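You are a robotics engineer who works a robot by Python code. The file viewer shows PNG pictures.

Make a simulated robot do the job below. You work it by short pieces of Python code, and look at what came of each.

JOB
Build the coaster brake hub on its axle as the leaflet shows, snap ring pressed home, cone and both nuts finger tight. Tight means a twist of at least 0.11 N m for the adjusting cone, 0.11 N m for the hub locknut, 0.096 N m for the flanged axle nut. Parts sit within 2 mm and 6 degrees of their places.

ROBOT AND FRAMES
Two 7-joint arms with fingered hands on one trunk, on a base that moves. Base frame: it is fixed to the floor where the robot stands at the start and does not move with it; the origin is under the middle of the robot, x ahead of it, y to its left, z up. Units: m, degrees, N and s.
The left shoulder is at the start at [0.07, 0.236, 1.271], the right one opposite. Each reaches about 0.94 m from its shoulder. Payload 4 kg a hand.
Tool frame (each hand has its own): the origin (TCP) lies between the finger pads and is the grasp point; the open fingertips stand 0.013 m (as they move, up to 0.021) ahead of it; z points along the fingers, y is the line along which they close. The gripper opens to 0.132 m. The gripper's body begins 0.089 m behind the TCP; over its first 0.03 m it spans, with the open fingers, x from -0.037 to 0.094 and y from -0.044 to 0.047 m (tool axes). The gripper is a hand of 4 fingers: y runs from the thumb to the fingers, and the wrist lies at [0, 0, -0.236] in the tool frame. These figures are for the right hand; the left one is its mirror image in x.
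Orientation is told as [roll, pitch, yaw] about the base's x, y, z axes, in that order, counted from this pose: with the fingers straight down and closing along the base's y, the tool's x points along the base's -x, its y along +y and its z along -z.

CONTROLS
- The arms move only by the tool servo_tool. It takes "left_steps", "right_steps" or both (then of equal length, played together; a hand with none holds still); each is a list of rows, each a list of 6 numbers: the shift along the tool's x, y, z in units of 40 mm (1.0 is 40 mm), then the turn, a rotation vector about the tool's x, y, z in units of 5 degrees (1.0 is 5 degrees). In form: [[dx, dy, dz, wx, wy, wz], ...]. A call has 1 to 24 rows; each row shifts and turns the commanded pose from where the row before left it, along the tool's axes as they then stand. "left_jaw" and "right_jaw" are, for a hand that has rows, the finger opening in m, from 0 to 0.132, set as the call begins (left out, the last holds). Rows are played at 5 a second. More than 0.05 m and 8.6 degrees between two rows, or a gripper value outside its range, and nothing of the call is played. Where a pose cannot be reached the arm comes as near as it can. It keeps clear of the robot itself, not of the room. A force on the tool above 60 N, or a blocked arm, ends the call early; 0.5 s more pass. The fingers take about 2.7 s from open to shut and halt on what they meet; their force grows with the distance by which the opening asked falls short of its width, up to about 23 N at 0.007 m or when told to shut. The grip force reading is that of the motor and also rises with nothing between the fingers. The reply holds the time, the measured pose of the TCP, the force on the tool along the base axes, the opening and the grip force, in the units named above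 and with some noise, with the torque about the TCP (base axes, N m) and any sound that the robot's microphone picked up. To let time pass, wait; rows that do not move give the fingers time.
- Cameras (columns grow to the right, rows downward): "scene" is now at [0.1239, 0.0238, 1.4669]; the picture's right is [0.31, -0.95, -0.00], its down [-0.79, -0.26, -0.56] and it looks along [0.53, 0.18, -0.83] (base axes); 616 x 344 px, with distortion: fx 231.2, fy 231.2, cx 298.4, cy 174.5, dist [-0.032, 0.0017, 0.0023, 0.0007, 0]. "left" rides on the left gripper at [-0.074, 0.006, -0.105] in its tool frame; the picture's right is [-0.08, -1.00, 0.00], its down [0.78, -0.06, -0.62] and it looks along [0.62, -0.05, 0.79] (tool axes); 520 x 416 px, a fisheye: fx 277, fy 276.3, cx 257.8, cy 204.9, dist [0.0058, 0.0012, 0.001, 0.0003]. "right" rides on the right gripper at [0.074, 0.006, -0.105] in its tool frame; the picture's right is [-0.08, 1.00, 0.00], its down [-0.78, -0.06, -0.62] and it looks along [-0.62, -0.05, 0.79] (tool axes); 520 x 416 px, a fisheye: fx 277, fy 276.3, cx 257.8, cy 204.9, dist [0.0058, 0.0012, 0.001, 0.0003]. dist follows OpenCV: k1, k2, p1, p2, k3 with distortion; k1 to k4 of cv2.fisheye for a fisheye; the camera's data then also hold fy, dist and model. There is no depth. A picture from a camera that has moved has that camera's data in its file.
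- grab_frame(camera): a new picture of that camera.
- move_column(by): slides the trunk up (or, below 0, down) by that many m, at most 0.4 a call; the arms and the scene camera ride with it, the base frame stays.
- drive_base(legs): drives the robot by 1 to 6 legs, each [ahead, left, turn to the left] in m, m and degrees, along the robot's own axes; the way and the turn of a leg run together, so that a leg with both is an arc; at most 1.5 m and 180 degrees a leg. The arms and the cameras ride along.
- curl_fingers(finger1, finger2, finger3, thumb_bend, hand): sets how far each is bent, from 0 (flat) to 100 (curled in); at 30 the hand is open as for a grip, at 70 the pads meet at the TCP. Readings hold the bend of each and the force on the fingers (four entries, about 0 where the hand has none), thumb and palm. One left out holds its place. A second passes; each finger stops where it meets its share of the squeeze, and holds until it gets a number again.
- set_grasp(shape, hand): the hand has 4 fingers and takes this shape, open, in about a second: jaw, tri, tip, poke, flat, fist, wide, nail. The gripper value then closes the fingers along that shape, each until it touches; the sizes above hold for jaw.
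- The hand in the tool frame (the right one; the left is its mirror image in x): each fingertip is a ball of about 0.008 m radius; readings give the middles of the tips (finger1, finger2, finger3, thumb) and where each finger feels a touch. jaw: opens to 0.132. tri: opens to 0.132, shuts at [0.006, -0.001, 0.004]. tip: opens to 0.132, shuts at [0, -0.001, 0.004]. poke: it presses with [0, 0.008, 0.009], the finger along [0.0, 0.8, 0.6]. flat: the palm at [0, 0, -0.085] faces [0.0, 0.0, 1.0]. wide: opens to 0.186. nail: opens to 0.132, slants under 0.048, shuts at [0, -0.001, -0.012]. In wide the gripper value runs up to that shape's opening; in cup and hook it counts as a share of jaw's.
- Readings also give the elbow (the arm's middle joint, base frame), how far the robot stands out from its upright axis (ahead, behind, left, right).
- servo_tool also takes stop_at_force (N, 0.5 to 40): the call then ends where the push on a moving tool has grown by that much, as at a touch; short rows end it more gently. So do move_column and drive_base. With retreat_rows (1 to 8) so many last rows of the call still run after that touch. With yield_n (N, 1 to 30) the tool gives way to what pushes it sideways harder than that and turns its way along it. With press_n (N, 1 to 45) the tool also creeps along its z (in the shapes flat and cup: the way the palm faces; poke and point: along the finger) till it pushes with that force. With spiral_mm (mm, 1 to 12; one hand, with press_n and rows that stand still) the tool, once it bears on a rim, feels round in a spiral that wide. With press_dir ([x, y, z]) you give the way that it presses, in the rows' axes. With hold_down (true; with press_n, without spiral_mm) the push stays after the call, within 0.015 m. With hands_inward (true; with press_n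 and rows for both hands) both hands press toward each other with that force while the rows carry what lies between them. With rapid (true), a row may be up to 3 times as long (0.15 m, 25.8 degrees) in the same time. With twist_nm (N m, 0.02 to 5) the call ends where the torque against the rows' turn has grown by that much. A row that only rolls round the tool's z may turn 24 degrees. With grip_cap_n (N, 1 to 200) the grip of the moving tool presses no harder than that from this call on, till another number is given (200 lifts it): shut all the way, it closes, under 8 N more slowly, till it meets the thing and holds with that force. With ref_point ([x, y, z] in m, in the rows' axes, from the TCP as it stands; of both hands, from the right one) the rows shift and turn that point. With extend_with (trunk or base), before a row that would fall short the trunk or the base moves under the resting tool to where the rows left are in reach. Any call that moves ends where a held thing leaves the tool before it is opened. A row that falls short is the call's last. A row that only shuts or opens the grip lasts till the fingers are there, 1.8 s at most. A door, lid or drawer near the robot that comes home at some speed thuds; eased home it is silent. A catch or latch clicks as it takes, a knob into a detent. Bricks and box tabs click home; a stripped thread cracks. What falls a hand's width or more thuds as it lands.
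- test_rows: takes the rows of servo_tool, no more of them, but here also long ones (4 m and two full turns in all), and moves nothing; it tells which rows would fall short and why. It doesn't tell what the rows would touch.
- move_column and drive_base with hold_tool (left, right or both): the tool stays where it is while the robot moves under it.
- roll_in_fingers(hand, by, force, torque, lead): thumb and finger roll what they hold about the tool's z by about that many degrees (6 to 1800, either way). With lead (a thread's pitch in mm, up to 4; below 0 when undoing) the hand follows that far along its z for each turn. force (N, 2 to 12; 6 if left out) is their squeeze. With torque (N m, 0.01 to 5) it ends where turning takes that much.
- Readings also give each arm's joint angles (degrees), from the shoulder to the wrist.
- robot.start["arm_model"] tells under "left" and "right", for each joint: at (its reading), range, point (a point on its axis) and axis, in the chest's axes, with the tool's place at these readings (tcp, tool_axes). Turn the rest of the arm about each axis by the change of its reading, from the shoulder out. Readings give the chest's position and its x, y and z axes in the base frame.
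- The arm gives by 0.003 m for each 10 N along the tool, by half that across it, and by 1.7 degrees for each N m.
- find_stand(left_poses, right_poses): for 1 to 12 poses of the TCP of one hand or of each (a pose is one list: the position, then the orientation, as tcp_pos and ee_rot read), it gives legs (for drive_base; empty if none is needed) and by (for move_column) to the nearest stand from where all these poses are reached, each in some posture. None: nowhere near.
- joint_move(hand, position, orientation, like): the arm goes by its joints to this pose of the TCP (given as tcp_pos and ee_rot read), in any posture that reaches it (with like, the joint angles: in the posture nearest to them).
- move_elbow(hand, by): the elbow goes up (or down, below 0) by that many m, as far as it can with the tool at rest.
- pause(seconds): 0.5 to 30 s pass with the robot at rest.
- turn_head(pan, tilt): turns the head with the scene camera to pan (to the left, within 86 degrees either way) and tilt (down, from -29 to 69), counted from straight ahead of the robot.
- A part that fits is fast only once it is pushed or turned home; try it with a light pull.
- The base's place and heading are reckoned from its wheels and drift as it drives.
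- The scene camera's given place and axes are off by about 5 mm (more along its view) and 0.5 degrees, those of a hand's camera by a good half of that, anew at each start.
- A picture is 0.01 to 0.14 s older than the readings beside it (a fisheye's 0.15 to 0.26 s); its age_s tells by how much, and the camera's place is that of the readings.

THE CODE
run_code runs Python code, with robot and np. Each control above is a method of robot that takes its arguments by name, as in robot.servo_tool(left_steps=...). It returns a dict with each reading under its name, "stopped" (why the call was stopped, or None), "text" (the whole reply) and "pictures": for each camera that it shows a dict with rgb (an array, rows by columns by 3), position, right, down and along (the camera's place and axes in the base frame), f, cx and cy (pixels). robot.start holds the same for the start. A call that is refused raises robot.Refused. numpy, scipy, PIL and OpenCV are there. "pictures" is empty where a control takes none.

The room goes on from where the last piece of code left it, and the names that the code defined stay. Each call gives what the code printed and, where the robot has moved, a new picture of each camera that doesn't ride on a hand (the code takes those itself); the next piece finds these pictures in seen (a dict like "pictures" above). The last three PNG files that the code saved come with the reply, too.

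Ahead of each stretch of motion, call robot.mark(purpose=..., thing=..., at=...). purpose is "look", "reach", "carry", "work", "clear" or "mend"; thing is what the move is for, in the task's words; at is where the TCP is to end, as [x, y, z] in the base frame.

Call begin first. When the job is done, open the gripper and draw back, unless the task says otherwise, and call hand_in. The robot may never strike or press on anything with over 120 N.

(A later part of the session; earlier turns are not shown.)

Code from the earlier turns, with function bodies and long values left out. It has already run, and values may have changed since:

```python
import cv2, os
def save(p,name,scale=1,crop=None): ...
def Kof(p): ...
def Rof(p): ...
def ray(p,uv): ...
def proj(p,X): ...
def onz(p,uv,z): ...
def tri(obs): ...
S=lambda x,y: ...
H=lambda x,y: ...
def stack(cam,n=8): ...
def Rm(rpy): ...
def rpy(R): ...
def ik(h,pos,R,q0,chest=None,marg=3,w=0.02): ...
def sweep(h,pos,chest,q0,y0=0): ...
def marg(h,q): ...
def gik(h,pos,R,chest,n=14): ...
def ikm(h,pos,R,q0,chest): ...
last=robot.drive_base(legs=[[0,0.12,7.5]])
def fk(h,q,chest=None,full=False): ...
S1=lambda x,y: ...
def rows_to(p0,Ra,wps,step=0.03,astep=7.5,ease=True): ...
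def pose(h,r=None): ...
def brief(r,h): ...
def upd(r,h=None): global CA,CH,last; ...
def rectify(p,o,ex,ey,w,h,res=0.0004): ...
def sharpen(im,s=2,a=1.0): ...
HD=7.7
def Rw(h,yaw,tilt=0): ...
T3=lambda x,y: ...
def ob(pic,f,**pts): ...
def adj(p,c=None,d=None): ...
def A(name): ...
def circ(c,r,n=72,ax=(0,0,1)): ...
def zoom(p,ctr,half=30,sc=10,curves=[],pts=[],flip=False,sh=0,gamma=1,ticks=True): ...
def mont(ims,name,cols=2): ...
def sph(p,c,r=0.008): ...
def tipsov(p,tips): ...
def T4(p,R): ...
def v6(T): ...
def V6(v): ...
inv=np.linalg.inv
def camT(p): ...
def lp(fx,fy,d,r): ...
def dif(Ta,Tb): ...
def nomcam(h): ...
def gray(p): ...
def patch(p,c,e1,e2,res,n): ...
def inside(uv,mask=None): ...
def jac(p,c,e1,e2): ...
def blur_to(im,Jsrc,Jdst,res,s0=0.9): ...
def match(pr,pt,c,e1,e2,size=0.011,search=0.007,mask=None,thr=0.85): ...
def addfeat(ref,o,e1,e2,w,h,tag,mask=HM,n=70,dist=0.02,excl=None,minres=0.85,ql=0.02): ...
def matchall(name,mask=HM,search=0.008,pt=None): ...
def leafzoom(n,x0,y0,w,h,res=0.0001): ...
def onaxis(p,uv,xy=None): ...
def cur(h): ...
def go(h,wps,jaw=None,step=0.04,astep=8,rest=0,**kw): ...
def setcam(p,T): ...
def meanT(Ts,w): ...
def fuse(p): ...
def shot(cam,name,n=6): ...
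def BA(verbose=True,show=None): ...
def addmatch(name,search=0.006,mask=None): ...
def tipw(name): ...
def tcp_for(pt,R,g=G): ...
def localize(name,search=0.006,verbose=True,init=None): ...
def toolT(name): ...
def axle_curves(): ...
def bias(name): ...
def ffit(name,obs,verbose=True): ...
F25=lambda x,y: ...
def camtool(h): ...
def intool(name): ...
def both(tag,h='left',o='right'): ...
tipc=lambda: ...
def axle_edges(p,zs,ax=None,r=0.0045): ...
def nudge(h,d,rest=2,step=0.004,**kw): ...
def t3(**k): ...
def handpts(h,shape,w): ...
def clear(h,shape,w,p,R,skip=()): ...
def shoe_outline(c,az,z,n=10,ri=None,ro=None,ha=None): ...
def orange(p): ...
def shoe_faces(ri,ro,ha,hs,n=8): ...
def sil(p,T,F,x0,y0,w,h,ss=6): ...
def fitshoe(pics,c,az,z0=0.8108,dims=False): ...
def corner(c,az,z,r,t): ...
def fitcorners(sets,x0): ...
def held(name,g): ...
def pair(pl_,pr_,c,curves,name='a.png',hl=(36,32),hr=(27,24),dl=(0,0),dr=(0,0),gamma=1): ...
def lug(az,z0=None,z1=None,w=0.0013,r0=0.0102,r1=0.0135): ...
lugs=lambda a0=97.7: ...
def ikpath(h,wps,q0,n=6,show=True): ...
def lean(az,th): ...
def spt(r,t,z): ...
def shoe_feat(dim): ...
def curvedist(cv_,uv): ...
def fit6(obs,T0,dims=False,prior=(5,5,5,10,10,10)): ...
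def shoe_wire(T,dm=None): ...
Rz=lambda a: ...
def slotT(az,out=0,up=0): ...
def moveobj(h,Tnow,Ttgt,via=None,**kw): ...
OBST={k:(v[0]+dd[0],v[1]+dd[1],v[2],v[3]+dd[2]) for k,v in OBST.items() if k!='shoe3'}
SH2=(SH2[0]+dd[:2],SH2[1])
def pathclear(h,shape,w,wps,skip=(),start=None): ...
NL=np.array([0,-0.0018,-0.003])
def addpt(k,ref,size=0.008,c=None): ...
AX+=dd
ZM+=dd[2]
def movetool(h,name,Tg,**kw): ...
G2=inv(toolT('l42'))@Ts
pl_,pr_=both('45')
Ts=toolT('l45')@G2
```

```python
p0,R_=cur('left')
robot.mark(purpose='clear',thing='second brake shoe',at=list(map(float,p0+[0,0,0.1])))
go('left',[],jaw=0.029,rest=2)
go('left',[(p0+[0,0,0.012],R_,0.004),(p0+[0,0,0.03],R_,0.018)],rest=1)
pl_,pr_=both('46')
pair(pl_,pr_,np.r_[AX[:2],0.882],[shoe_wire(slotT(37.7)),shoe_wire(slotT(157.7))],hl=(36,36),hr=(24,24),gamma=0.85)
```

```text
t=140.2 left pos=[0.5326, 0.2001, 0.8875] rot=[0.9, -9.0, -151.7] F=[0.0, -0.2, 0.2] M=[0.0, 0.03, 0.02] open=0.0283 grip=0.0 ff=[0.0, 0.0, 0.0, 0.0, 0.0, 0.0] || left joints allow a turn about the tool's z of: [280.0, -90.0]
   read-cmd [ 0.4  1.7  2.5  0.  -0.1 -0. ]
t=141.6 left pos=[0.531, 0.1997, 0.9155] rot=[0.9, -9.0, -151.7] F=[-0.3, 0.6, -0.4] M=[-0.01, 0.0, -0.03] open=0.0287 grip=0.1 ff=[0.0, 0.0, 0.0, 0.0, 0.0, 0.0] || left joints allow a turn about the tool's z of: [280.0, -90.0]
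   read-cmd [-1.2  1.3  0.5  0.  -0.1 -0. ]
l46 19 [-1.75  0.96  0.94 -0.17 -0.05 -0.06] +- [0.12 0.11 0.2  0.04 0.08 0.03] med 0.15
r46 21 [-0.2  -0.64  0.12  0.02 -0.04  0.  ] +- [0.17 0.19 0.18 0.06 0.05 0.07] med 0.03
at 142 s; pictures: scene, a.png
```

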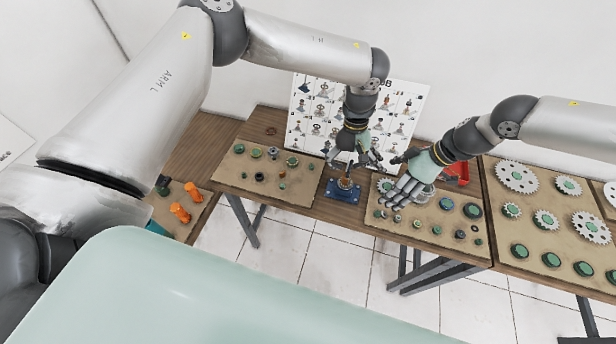

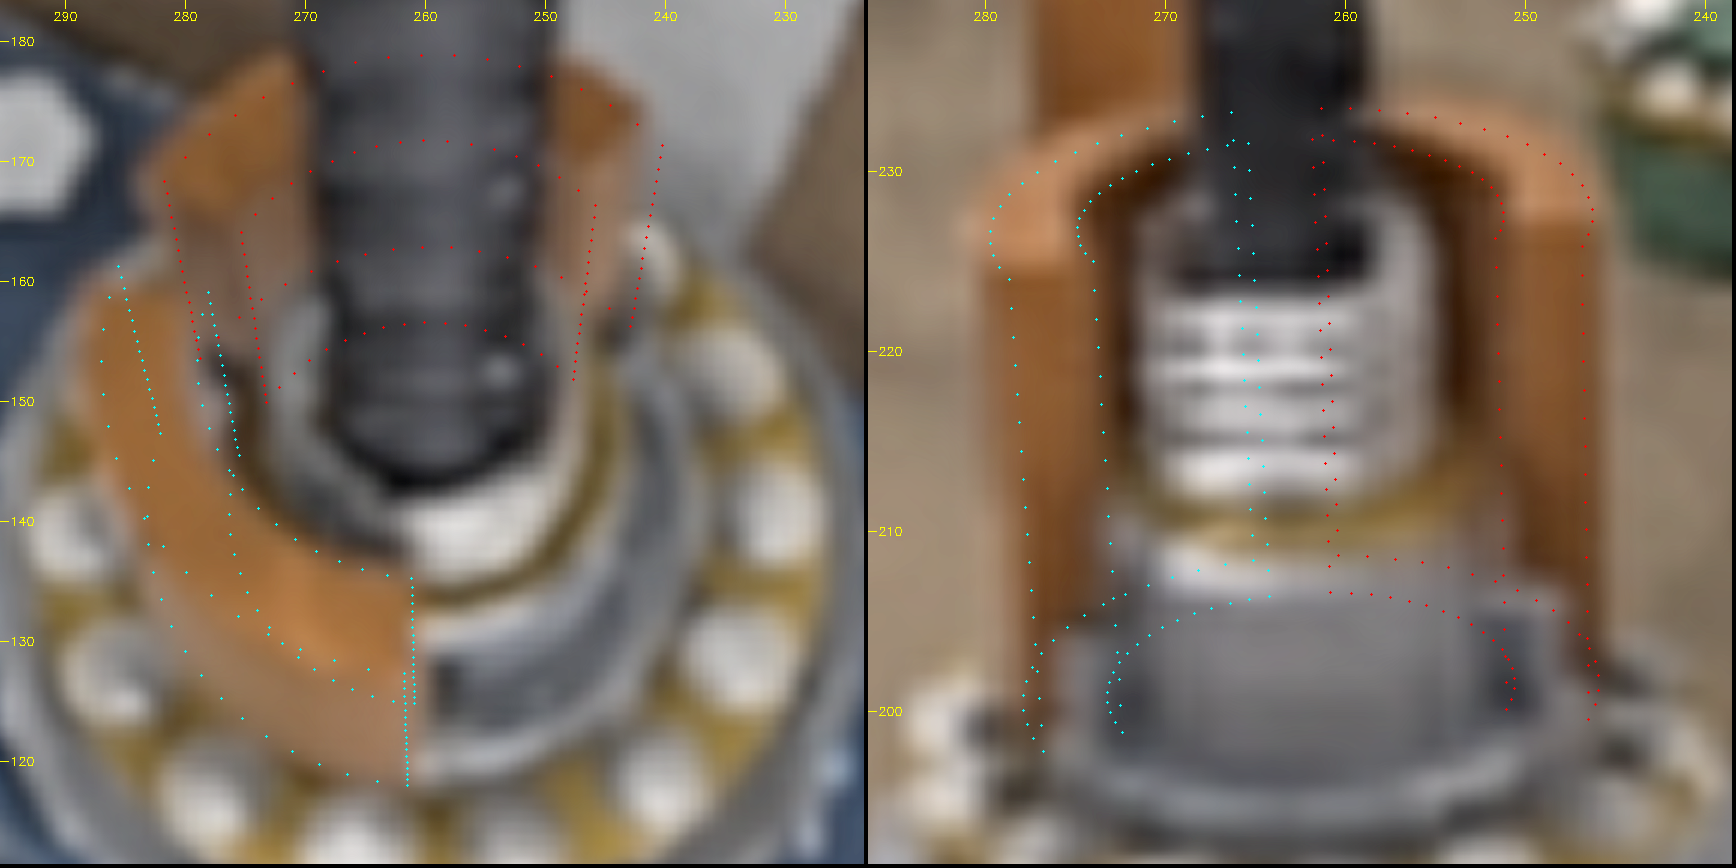

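```python
p0,R_=cur('left'); ZL=0.8678
c2=np.r_[SH2[0],ZM+0.0225]+Rz(SH2[1])@[0.010,0,0]
R2=Rw('left',SH2[1]+180-HD,-10); ph=tcp_for(c2+[0,0,0.028],R2,NL)
wp=[(np.r_[p0[:2],0.99],R_,0.03),(np.array([0.515,0.28,0.99]),Rz(-50)@R_),(np.array([0.495,0.37,0.93]),Rz(-115)@R_),(ph+[0,0,0.012],R2),(ph,R2,0.006)]
pc=pathclear('left','nail',0.03,wp); print(pc)
robot.mark(purpose='reach',thing='third brake shoe',at=list(map(float,tcp_for(c2,R2,NL))))
go('left',wp,astep=8.5,rest=2)
pl_,pr_=both('47'); print(bias('l47'))
T1=T4(np.r_[SH2[0],ZM],Rz(SH2[1]))
mont([zoom(pl_,proj(pl_,c2-[0,0,0.006]),(40,34),12,[shoe_wire(T1)],flip=True,sh=.7),cv2.resize(pl_['rgb'],None,fx=1.8,fy=1.8)[::-1,::-1]],'a.png')
```

```text
[(0.012, 'axle'), (0.009, 'axle'), (0.02, 'axle'), (0.035, 'shoe2_3'), (0.024, 'shoe2_3')]
t=147.6 left pos=[0.4849, 0.4006, 0.8567] rot=[0.1, -10.1, 56.7] F=[0.3, -0.4, 0.3] M=[0.02, -0.03, -0.04] open=0.0289 grip=0.1 ff=[0.0, 0.1, 0.0, 0.0, 0.0, 0.0] || left joints allow a turn about the tool's z of: [120.0, -240.0]
t=148.1 left pos=[0.4851, 0.4002, 0.8568] rot=[0.1, -10.1, 56.7] F=[-0.6, 0.7, -0.5] M=[-0.02, 0.02, 0.04] open=0.0289 grip=0.0 ff=[0.0, 0.0, 0.0, 0.0, 0.0, 0.0] || left joints allow a turn about the tool's z of: [120.0, -240.0]
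   read-cmd [ 0.   0.5  1.2  0.1  0.  -0.3]
l47 6 [ 1.19 -0.14 -0.68  0.03 -0.03 -0.2 ] +- [0.32 0.34 0.43 0.1  0.1  0.07] med 0.12
r47 25 [ 0.09 -0.25  0.05  0.02 -0.    0.02] +- [0.14 0.13 0.17 0.04 0.04 0.04] med 0.04
[ 0.0012 -0.0001 -0.0002]
at 148 s; pictures: scene, a.png
```

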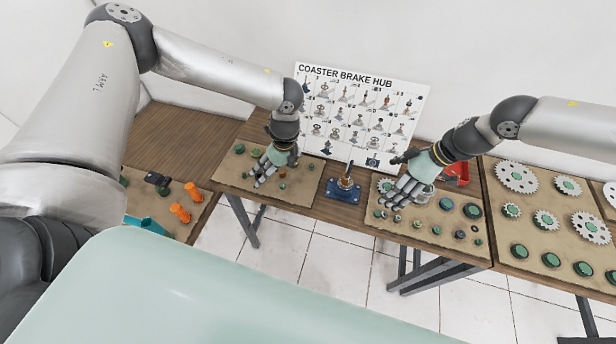

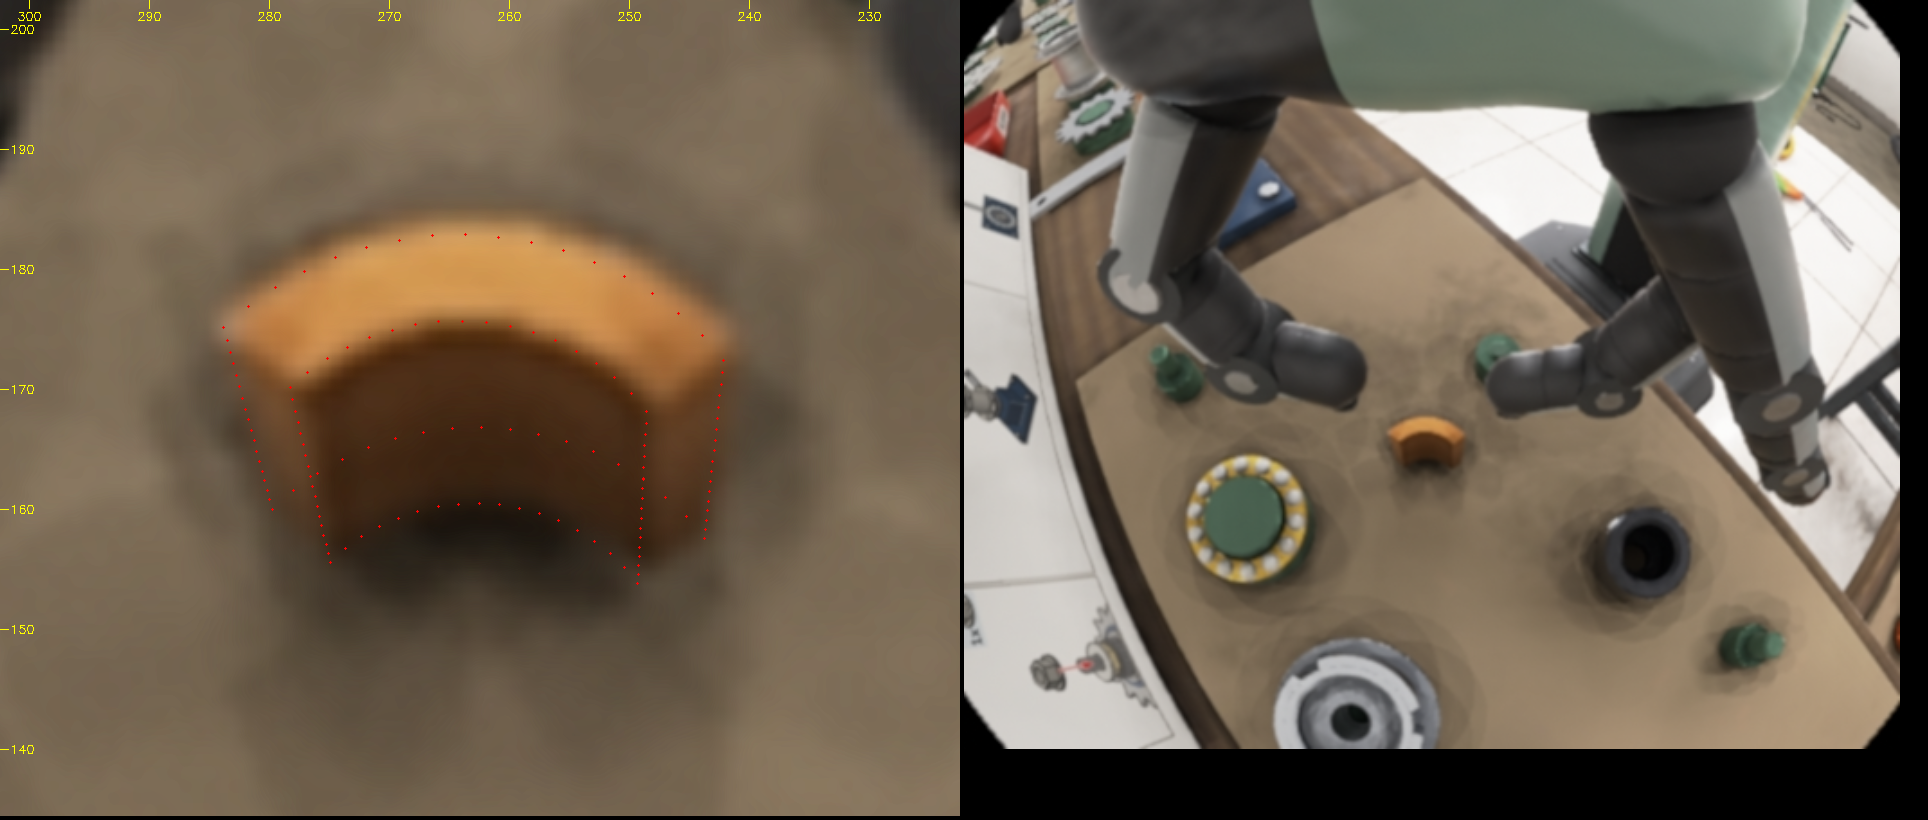

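```python
DIM=np.array([0.0104,0.0150,50.5,0.0259])
Ts,dm=fit6([(pl_,[('to+',(283.8,175.3)),('ti+',(277.3,170.3)),('ti-',(247.5,168.3)),('to-',(241.2,173.7)),('to',(263,184.4)),('ti',(263,175)),('to',(275,181.8)),('to',(250,181.5)),('ti',(255,173.5)),('ti',(272,173.7)),('bi-',(248.3,154.7)),('bo-',(243,157.3))])],T1,dims=True,prior=(3,3,0.4,0.1,0.1,6))
az=np.degrees(np.arctan2(Ts[1,0],Ts[0,0])); print(Ts[:3,3],az,dm); Ts1=Ts.copy()
R1=Rw('left',az+180-HD,-10)
gp=Ts[:3,3]+Rz(az)@[0.0095,0,DIM[3]-0.0035]
Tg=T4(tcp_for(gp,R1,np.array([0,-0.0012,-0.003])),R1)
movetool('left','l47',Tg,via=[(0,0,0.009)],rest=2)
pl_,pr_=both('48'); print(dif(toolT('l48'),Tg).round(1))
G_=inv(toolT('l48'))@Ts; F=shoe_feat(DIM)
for k in ['to+','to-']: print(k,G_[:3,:3]@F[k][0]+G_[:3,3])
mont([zoom(pl_,(265,190),(60,40),10,[shoe_wire(Ts1)],flip=True,sh=.7,gamma=.85)],'a.png',1)
```

```text
fit [ 0.1  -0.36  0.02  0.    0.    1.06 -0.11  0.18  0.42  0.1 ] rms px 0.49 sd [0.39 0.16 0.4  0.1  0.1  0.89]
[0.4912 0.4068 0.8081] -121.95345159935695 [ 0.0103  0.0152 50.9159  0.026 ]
t=149.4 left pos=[0.4839, 0.3996, 0.8278] rot=[0.1, -9.9, 58.2] F=[0.1, 0.7, -0.6] M=[0.01, -0.01, 0.01] open=0.0289 grip=0.0 ff=[0.1, 0.0, 0.1, 0.0, 0.0, 0.0] || left joints allow a turn about the tool's z of: [120.0, -240.0]
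   read-cmd [-0.3 -0.3  0.   0.   0.1 -0.1]
l48 3 [ 0.76  0.18  0.56 -0.01 -0.06 -0.1 ] +- [0.49 0.5  0.63 0.11 0.16 0.08] med 0.09
r48 25 [ 0.1  -0.28 -0.01  0.02 -0.    0.02] +- [0.14 0.13 0.17 0.04 0.04 0.04] med 0.04
[-0.5  0.1  0.8 -0.1  0.   0.1]
to+ [-0.0006 -0.0133 -0.0056]
to- [-0.0007  0.0099 -0.0056]
at 149 s; pictures: scene, a.png
```

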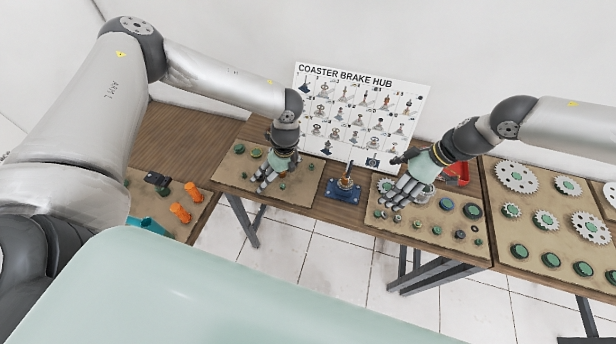

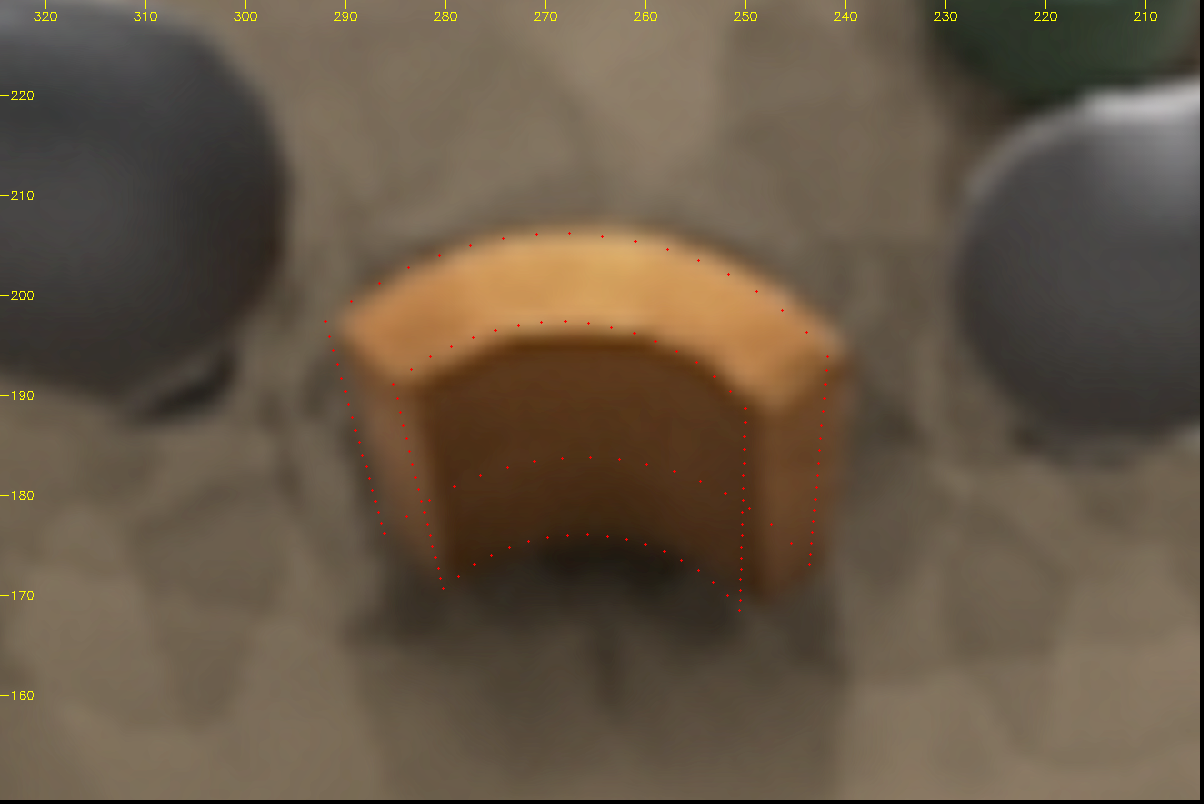

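```python
nudge('left',Rz(az)@np.array([-0.0017,0,0])+[0,0,-0.0007],rest=2)
q=shot('left','l49')
go('left',[],rest=4,jaw=0,grip_cap_n=5); print(last['left_fingertips'],last.get('left_touch'),last.get('left_mean force'))
q2=shot('left','l50')
mont([zoom(x,(265,190),(44,30),10,flip=True,sh=.7,gamma=.85) for x in (q,q2)],'a.png',2)
```

```text
t=150.1 left pos=[0.4859, 0.4005, 0.8288] rot=[0.1, -9.9, 58.2] F=[-0.2, -0.1, 0.0] M=[-0.02, -0.02, -0.02] open=0.0289 grip=0.0 ff=[0.0, 0.0, 0.1, 0.0, 0.0, 0.0] || left joints allow a turn about the tool's z of: [120.0, -240.0]
   read-cmd [ 0.8 -0.9  1.7  0.   0.1 -0.1]
t=152.0 left pos=[0.4856, 0.4009, 0.8286] rot=[0.1, -9.9, 58.2] F=[0.7, 0.0, 1.4] M=[0.03, 0.01, -0.01] open=0.018 grip=4.5 ff=[0.0, 4.4, 0.0, 0.1, 3.9, 0.0] || left joints allow a turn about the tool's z of: [120.0, -240.0]
   read-cmd [ 0.5 -0.5  1.5  0.   0.1 -0.1]
[[-0.0225, 0.0863, -0.0002], [0.0002, 0.0154, -0.0109], [0.0233, 0.0846, 0.0004], [0.0004, -0.02, -0.0136]] [None, [0.0003, 0.01, -0.0056], None, [0.0005, -0.0133, -0.0049]] [-0.27, 0.03, 0.94]
at 152 s; pictures: scene, a.png
```

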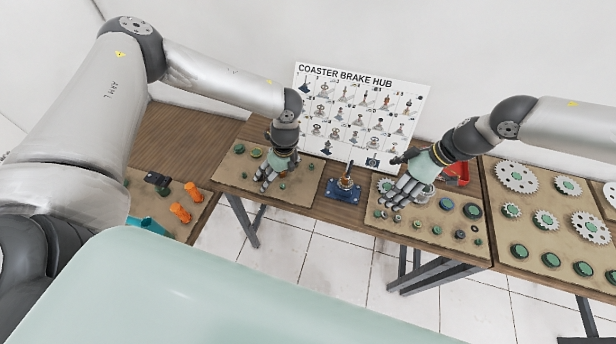

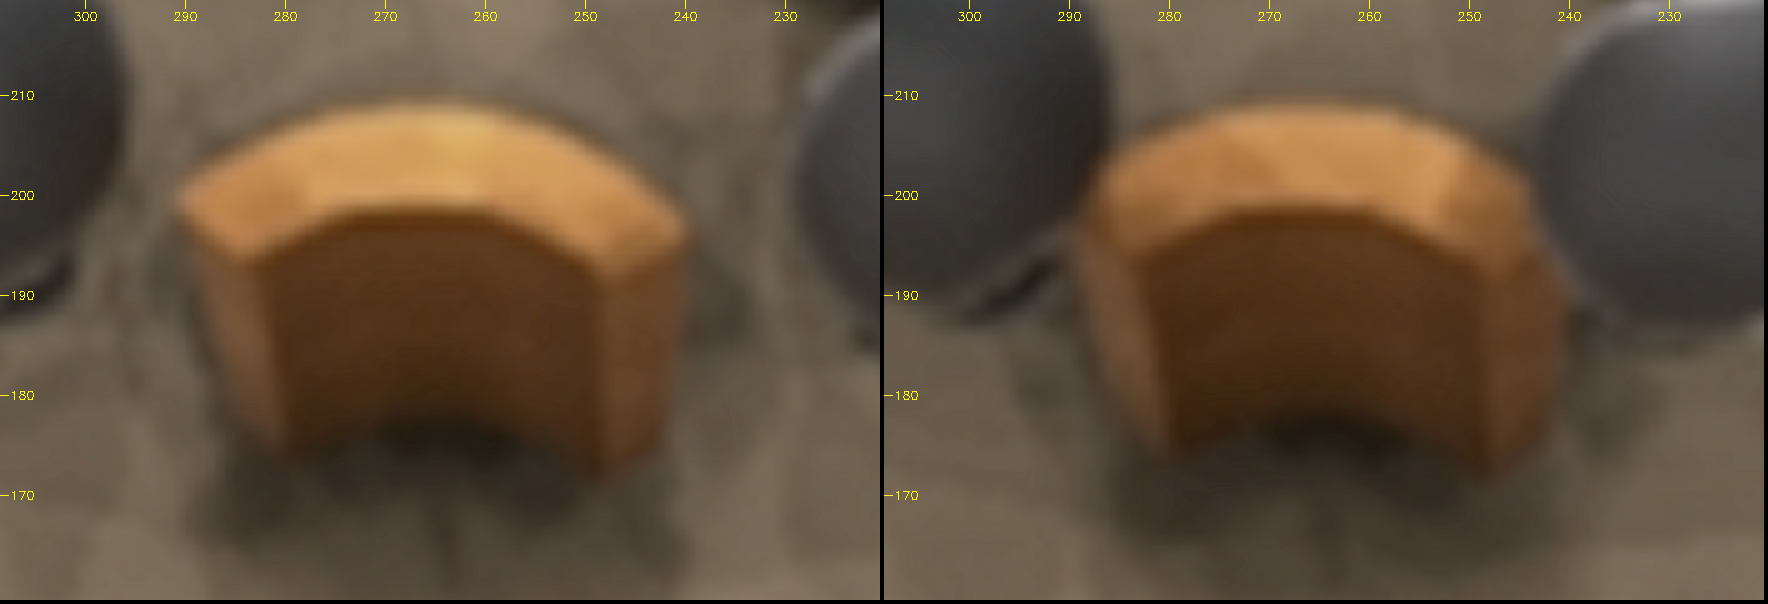

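```python
robot.mark(purpose='carry',thing='third brake shoe',at=[float(AX[0]+0.001),float(AX[1]-0.0095),0.887])
nudge('left',[0,0,0.008],rest=1,step=0.003); print(last.get('left_touch'))
q=shot('left','l51'); pt_=intool('l51')
G2,dm=fit6([(intool('l50'),[('ti+',(283,193.7)),('ti-',(247.7,191.8)),('to',(265,209)),('ti',(265,199)),('to',(279,206.3)),('to',(251,205.7)),('ti',(255,197)),('ti',(273,198.3)),('bi-',(248.3,171.7)),('bi+',(279.3,173.5)),('bo-',(242.3,176.5)),('vo-',(240.7,187))])],G_,prior=(1.5,1,0.4,2,2,3))
if last['left_finger forces'][1]>1:
    for k in [k for k in OBST if k.startswith('shoe2')]: del OBST[k]
    Tg=slotT(277.7,0.0035,0.014)@inv(G2); Rs=Tg[:3,:3]; ph=Tg[:3,3]-np.array([0.0003,0.0008,0.0008]); print(ph,rpy(Rs))
    p0,R_=cur('left')
    wp=[(p0+[0.002,-0.01,0.06],Rz(8)@R_,0.025),(np.array([0.505,0.30,1.0]),Rz(28)@R_,0.035),(np.r_[ph[:2],1.008]+[0,0.012,0],Rs,0.035),(np.r_[ph[:2],0.998],Rs,0.02),(ph+[0,0,0.02],Rs,0.02),(ph,Rs,0.007)]
    print(pathclear('left','nail',0.02,wp,skip=['stack']),len(rows_to(p0,R_,wp,0.04,8.4)))
    go('left',wp,astep=8.4,rest=2); print(last.get('left_touch'))
    pl_,pr_=both('52'); Ts=toolT('l52')@G2; print(v6(inv(slotT(277.7))@Ts).round(1))
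    pair(pl_,pr_,np.r_[AX[:2],0.893],[shoe_wire(Ts)],hl=(44,44),hr=(28,28),gamma=0.85)
```

```text
t=152.9 left pos=[0.4853, 0.4019, 0.8359] rot=[0.1, -9.9, 58.2] F=[0.3, -0.5, 0.1] M=[-0.01, -0.05, 0.04] open=0.0178 grip=5.1 ff=[0.0, 3.8, 0.0, 0.1, 3.6, 0.0] || left joints allow a turn about the tool's z of: [120.0, -240.0]
   read-cmd [ 0.2  0.5  0.8  0.   0.1 -0.1]
[None, [-0.0002, 0.0103, -0.0049], None, [-0.0005, -0.0132, -0.0039]]
fit [ 1.59 -0.7   0.1   0.45 -0.97  1.18] rms px 0.37 sd [0.22 0.14 0.4  0.59 0.5  0.85]
[0.5226 0.1809 0.9012] [  0.4396 -10.8875  96.5929]
[(0.012, 'clutch'), (0.078, 'pegLow'), (0.041, 'axle'), (0.033, 'axle'), (0.008, 'axle'), (0.008, 'axle')] 20
t=158.0 left pos=[0.5216, 0.1819, 0.9022] rot=[0.4, -10.7, 96.7] F=[-0.2, 0.1, -0.1] M=[0.01, -0.01, 0.02] open=0.0172 grip=5.0 ff=[0.0, 4.0, 0.0, 0.0, 4.0, 0.0] || left joints allow a turn about the tool's z of: [180.0, -190.0]
   read-cmd [-1.   1.   1.  -0.2 -0.1  0.1]
[None, [-0.0002, 0.01, -0.0035], None, [0.0004, -0.0137, -0.0049]]
l52 16 [ 0.04 -0.7  -0.56 -0.12  0.16 -0.04] +- [0.13 0.15 0.22 0.07 0.08 0.05] med 0.12
r52 26 [ 0.06 -0.68 -0.04 -0.    0.    0.02] +- [0.14 0.13 0.17 0.04 0.04 0.04] med 0.04
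[ 4.6 -0.8 13.  -0.2 -0.2 -0. ]
at 158 s; pictures: scene, a.png
```

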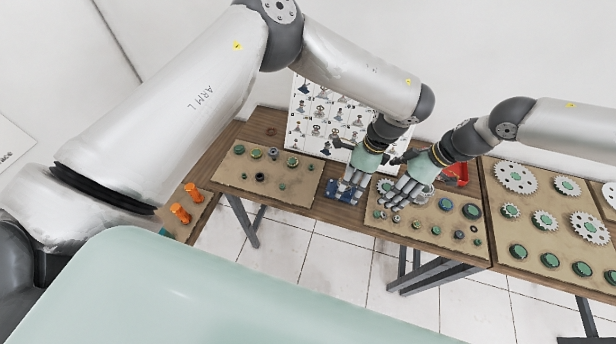

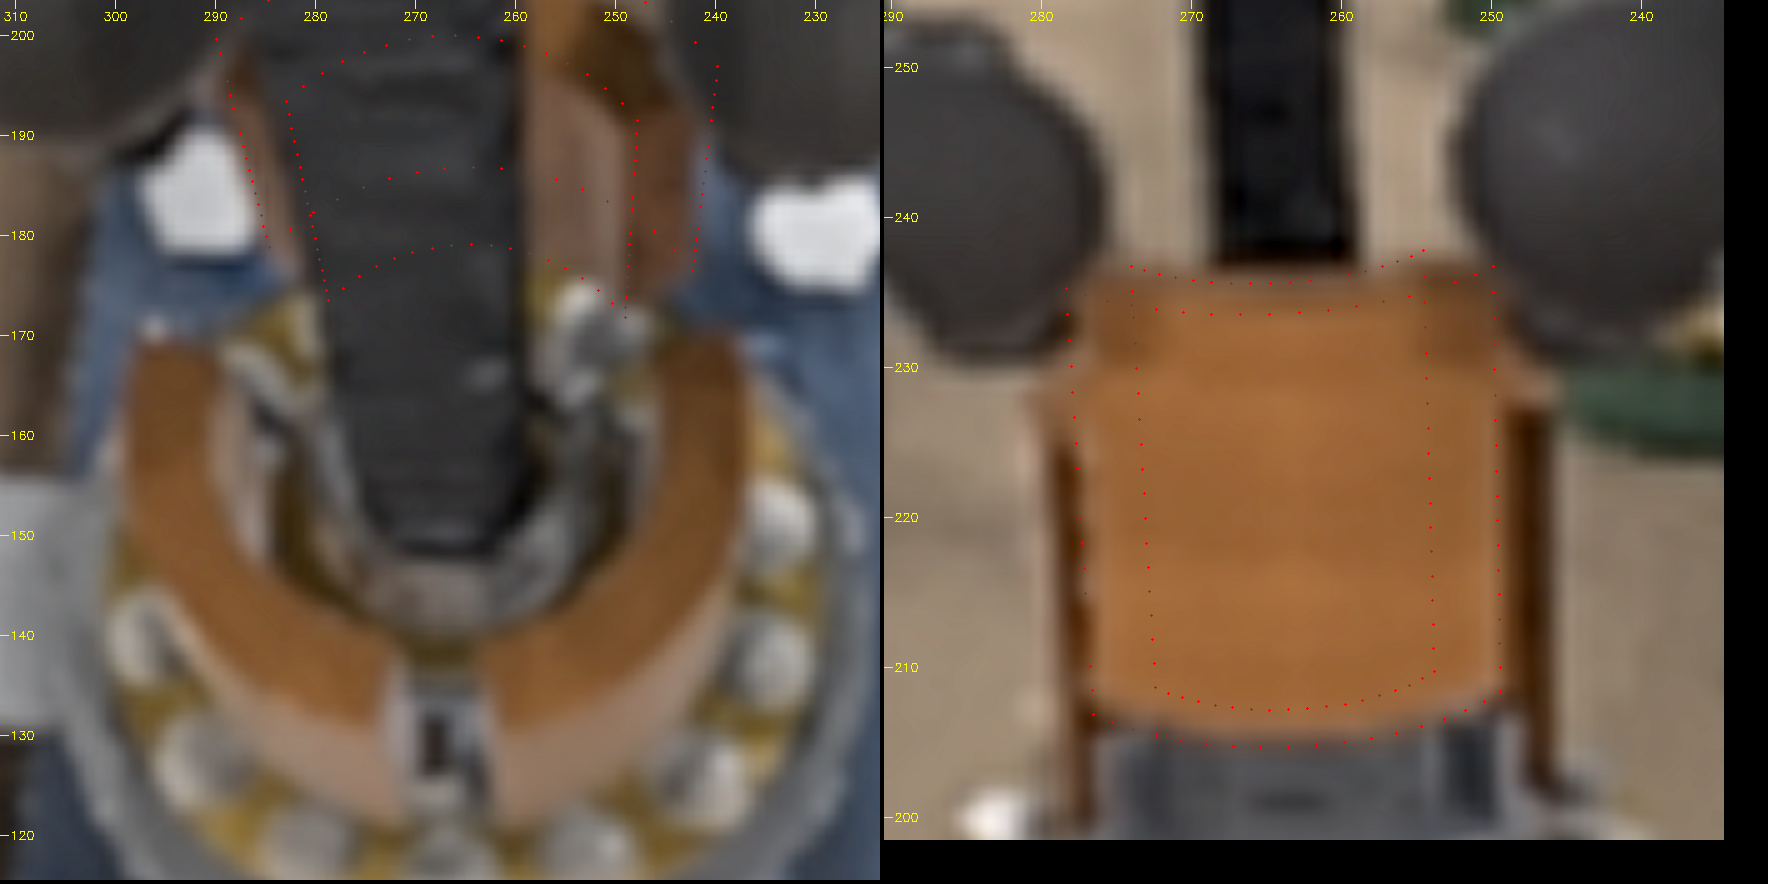

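```python
moveobj('left',Ts,slotT(277.7,0.0012,0.004),rest=2,step=0.0025)
pl_,pr_=both('53'); Ts=toolT('l53')@G2; print(v6(inv(slotT(277.7))@Ts).round(1),last.get('left_touch'),last.get('left_mean force'))
pair(pl_,pr_,np.r_[AX[:2],0.888],[shoe_wire(Ts)],hl=(44,44),hr=(28,28),gamma=0.85)
```

```text
t=159.4 left pos=[0.5229, 0.1851, 0.8933] rot=[0.1, -10.9, 96.6] F=[0.3, -0.3, -0.8] M=[0.04, -0.05, -0.03] open=0.0166 grip=4.4 ff=[0.0, 4.0, 0.0, 0.0, 3.8, 0.0] || left joints allow a turn about the tool's z of: [180.0, -190.0]
   read-cmd [ 0.1  0.8  1.1 -0.1 -0.2 -0.1]
l53 13 [ 1.04  0.93  0.43 -0.06 -0.04  0.02] +- [0.13 0.15 0.26 0.07 0.1  0.05] med 0.10
r53 26 [ 0.13 -0.61 -0.04 -0.01  0.01  0.01] +- [0.14 0.13 0.17 0.04 0.04 0.04] med 0.04
[-0.2  1.7  5.   0.3  0.   0. ] [None, [0.0, 0.0096, -0.0046], None, [-0.0006, -0.0149, -0.0043]] [-0.02, -0.35, -0.3]
at 159 s; pictures: scene, a.png
```

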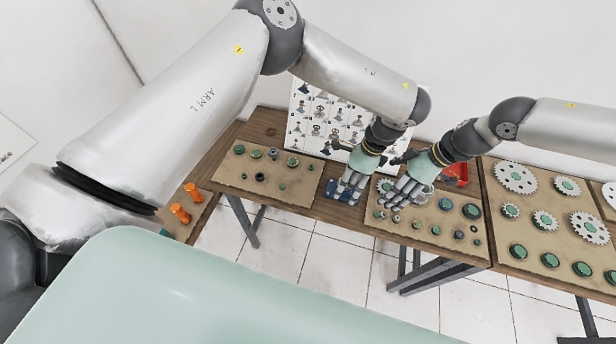

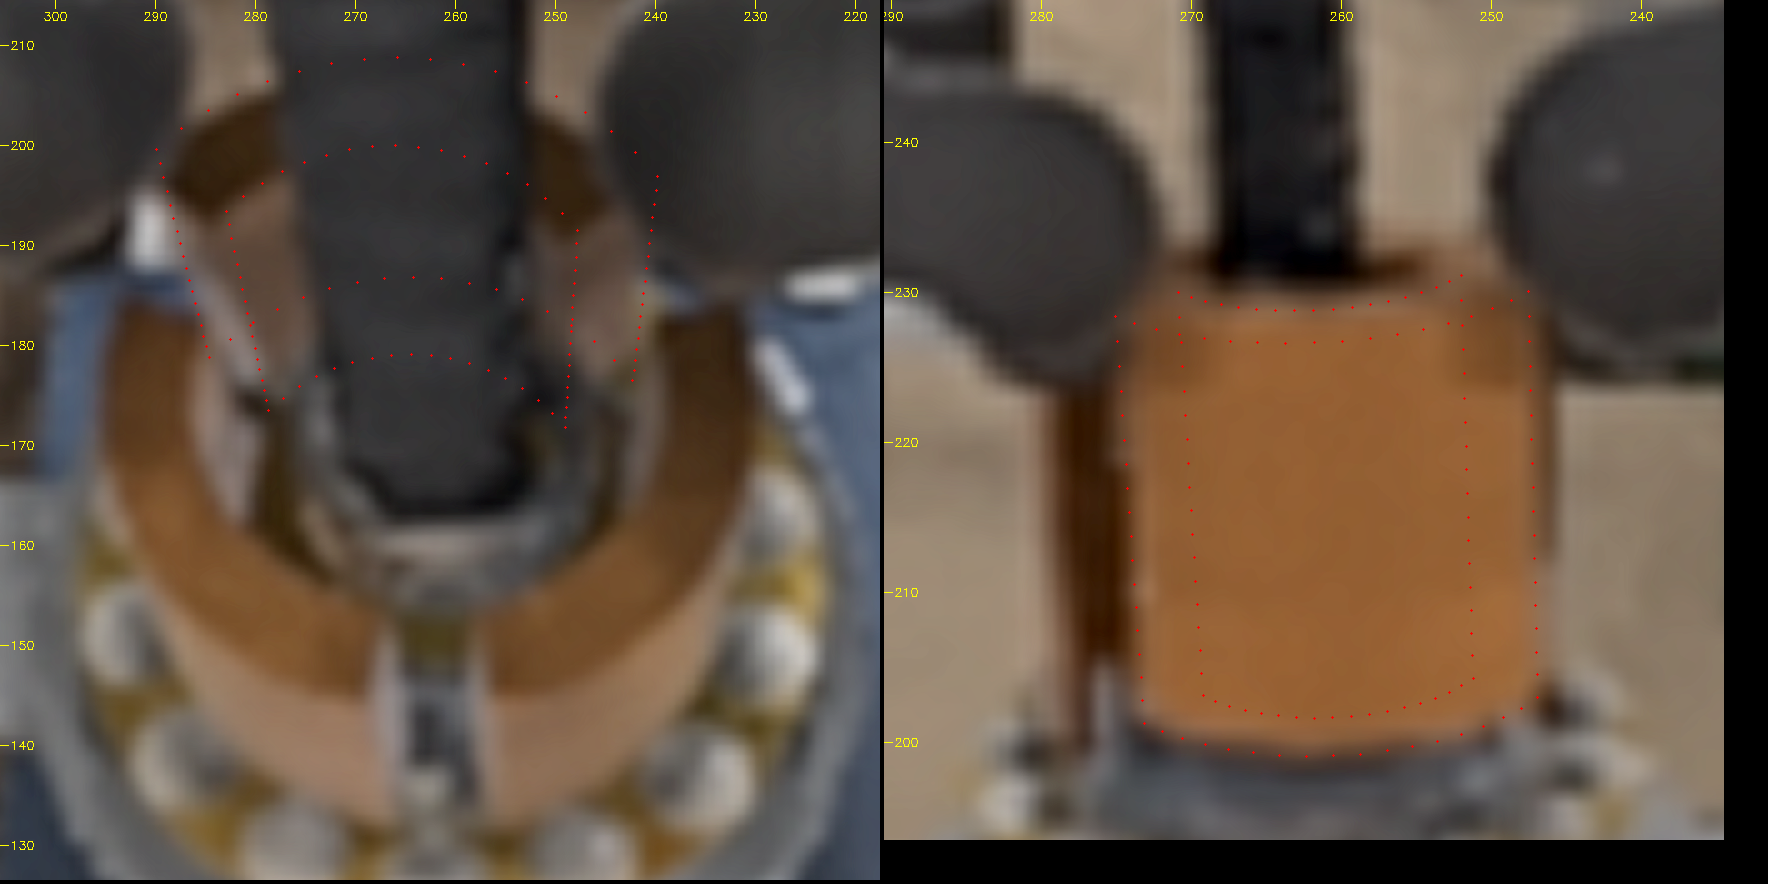

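```python
nudge('left',Rz(277.7)@np.array([0.0007,-0.0017,0])+[0,0,-0.002],rest=2,step=0.0015)
pl_,pr_=both('54'); Ts=toolT('l54')@G2; print(v6(inv(slotT(277.7))@Ts).round(1),last.get('left_touch'),last.get('left_mean force'))
pair(pl_,pr_,np.r_[AX[:2],0.888],[shoe_wire(Ts)],hl=(44,44),hr=(28,28),gamma=0.85)
```

```text
t=160.3 left pos=[0.5216, 0.1845, 0.8905] rot=[0.2, -10.9, 96.8] F=[-0.9, 0.0, 0.4] M=[-0.01, -0.02, -0.03] open=0.0166 grip=5.3 ff=[0.0, 4.1, 0.0, 0.0, 3.9, 0.1] || left joints allow a turn about the tool's z of: [180.0, -190.0]
   read-cmd [ 0.3  1.1  0.3 -0.2 -0.1  0.1]
l54 13 [ 1.08  1.01  0.75 -0.07 -0.1  -0.08] +- [0.12 0.14 0.26 0.07 0.1  0.05] med 0.09
r54 26 [ 0.07 -0.69 -0.   -0.    0.    0.02] +- [0.14 0.13 0.17 0.04 0.04 0.04] med 0.04
[ 0.4  0.1  3.2  0.3  0.  -0. ] [None, [0.0002, 0.0097, -0.0051], None, [-0.0003, -0.0136, -0.0028]] [-0.02, 0.1, -0.39]
at 160 s; pictures: scene, a.png
```

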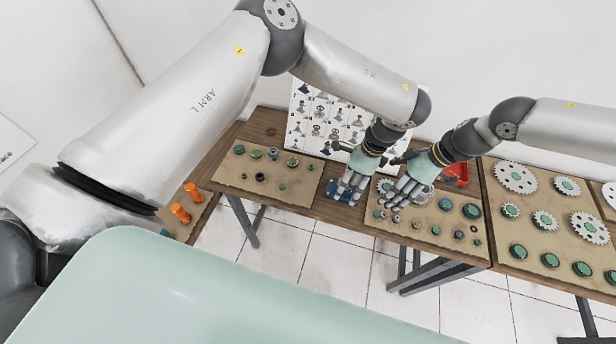

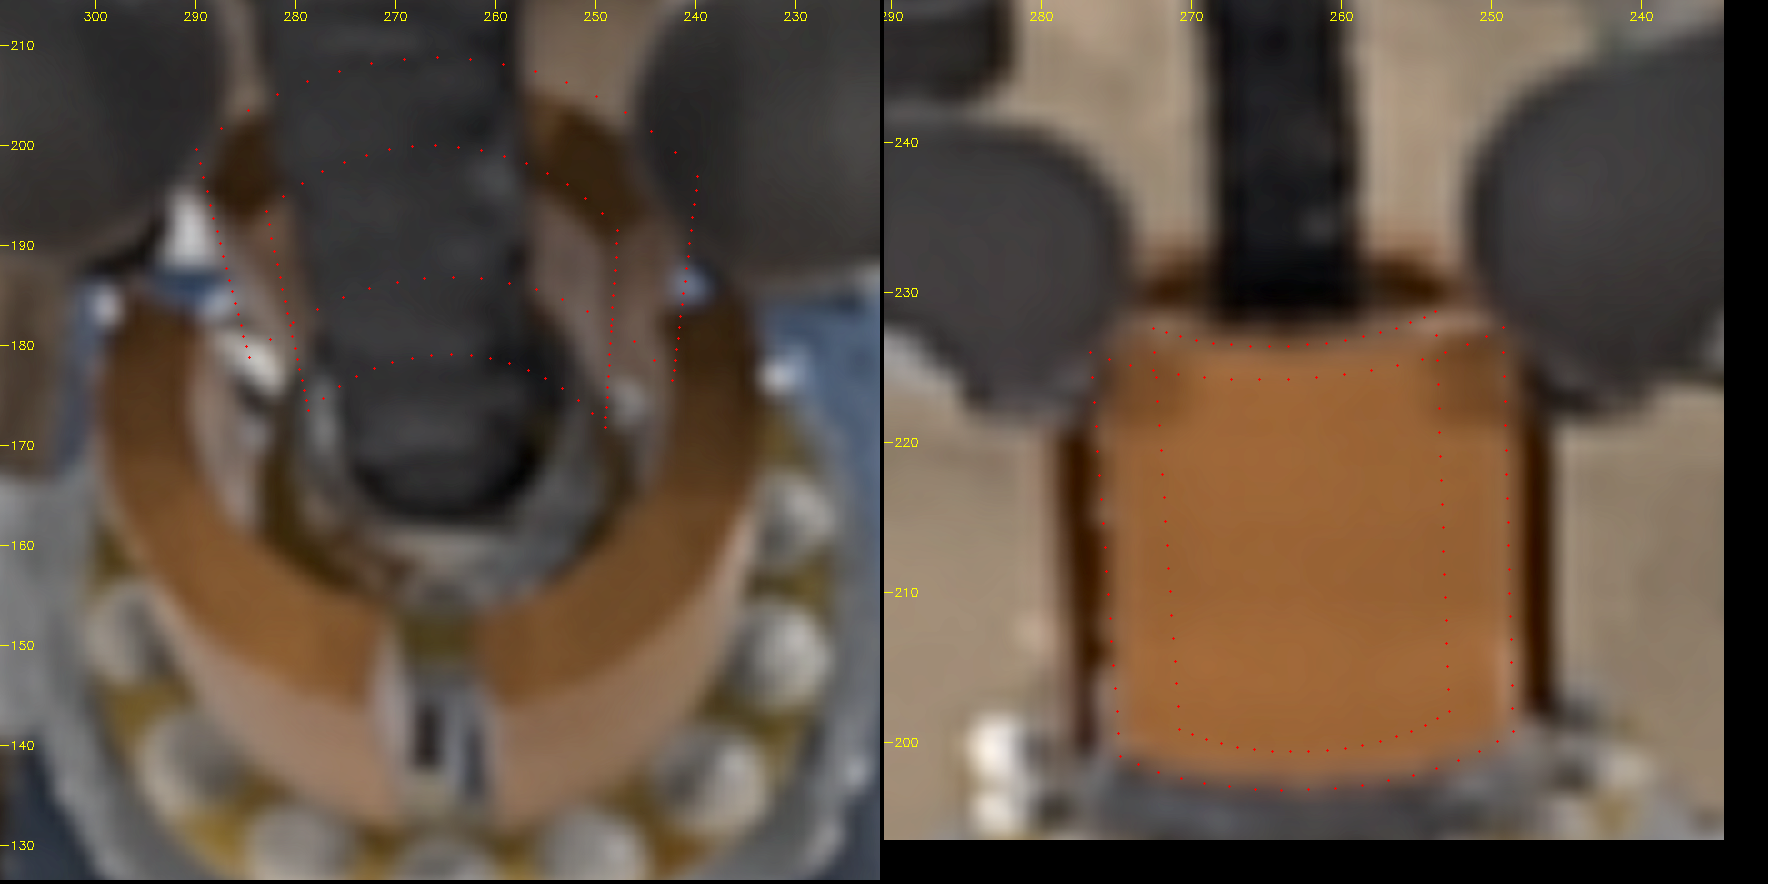

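```python
nudge('left',[0,0,-0.0033],rest=2,step=0.0008,stop_at_force=2)
pl_,pr_=both('55'); Ts=toolT('l55')@G2; print(v6(inv(slotT(277.7))@Ts).round(1),last.get('left_touch'),last.get('left_mean force'))
pair(pl_,pr_,np.r_[AX[:2],0.885],[shoe_wire(slotT(277.7))],hl=(44,44),hr=(28,28),gamma=0.85)
```

```text
t=161.9 left pos=[0.5216, 0.1841, 0.889] rot=[0.3, -10.9, 96.8] F=[-0.1, -1.0, 0.6] M=[0.02, 0.01, -0.03] open=0.017 grip=4.7 ff=[0.0, 6.0, 0.0, 0.0, 4.3, 0.0] || left joints allow a turn about the tool's z of: [180.0, -190.0]
   read-cmd [ 0.3  0.7  2.1 -0.2  0.   0.2]
l55 14 [-0.01  1.17  0.91 -0.04 -0.11 -0.09] +- [0.12 0.14 0.26 0.07 0.1  0.05] med 0.11
r55 26 [-0.02 -0.78  0.03  0.01 -0.01  0.02] +- [0.14 0.13 0.17 0.04 0.04 0.04] med 0.05
[ 0.3 -0.8  0.8  0.3  0.  -0. ] [None, [-0.001, 0.0102, -0.0035], None, [0.0007, -0.0138, -0.0031]] [-0.32, -0.54, 1.08]
at 162 s; pictures: scene, a.png
```

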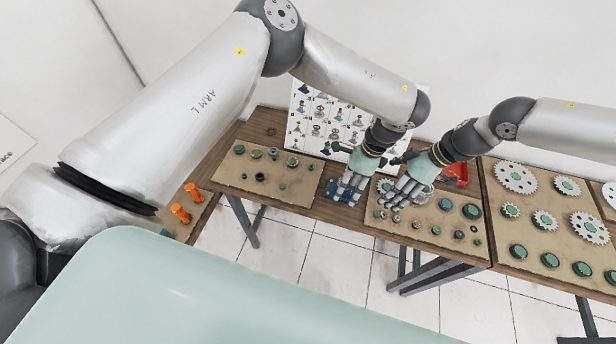

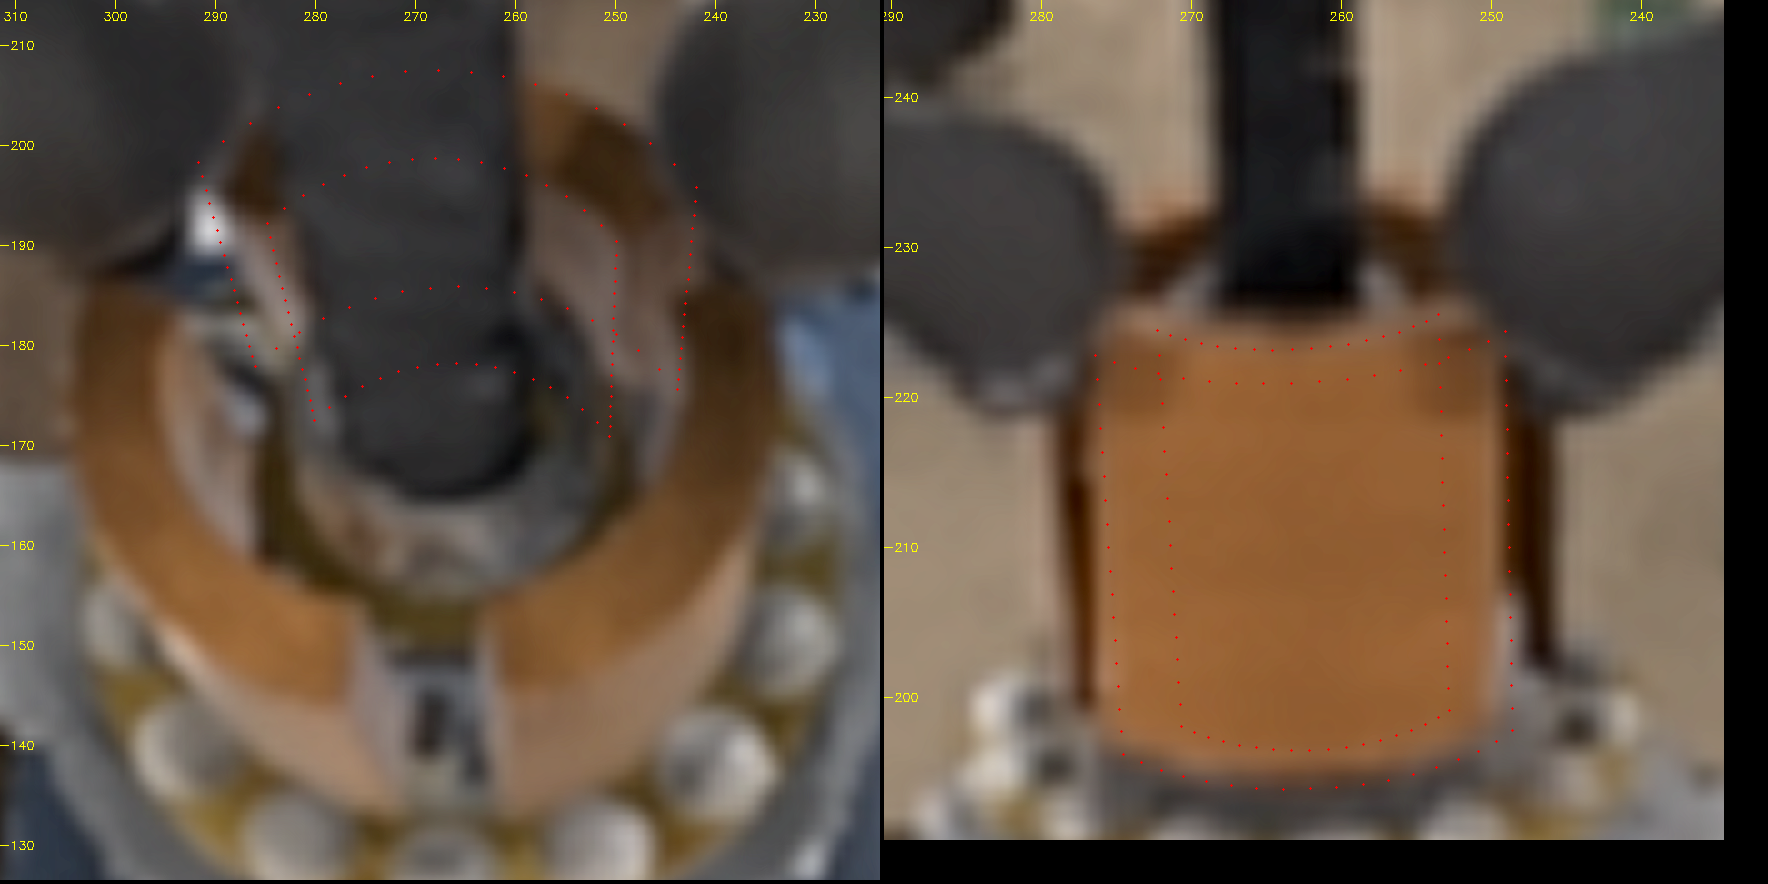

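```python
nudge('left',Rz(277.7)@np.array([0.0001,0.0004,0])+[0,0,0.0016],rest=2,step=0.0008)
pl_,pr_=both('56'); Ts=toolT('l56')@G2; print(v6(inv(slotT(277.7))@Ts).round(1),last.get('left_touch'),last.get('left_mean force'))
pair(pl_,pr_,np.r_[AX[:2],0.885],[shoe_wire(slotT(37.7))[:70],shoe_wire(slotT(157.7))[:70]],hl=(44,44),hr=(28,28),gamma=0.85)
```

```text
t=163.1 left pos=[0.5226, 0.1849, 0.8902] rot=[0.3, -10.9, 96.8] F=[-0.5, -0.1, -0.4] M=[0.01, 0.0, 0.01] open=0.0169 grip=5.2 ff=[0.0, 4.0, 0.0, 0.0, 4.0, 0.1] || left joints allow a turn about the tool's z of: [180.0, -190.0]
   read-cmd [ 0.9  1.5  1.7 -0.2  0.   0.2]
l56 14 [ 0.12  1.52  0.68  0.   -0.12 -0.05] +- [0.12 0.14 0.26 0.07 0.1  0.05] med 0.12
r56 26 [ 0.1  -0.62 -0.08 -0.01  0.01  0.03] +- [0.14 0.13 0.17 0.04 0.04 0.04] med 0.05
[-0.3 -0.4  1.9  0.3  0.1  0. ] [None, [0.0006, 0.0099, -0.0051], None, [0.0001, -0.0145, -0.0033]] [0.3, 0.17, -0.04]
at 163 s; pictures: scene, a.png
```

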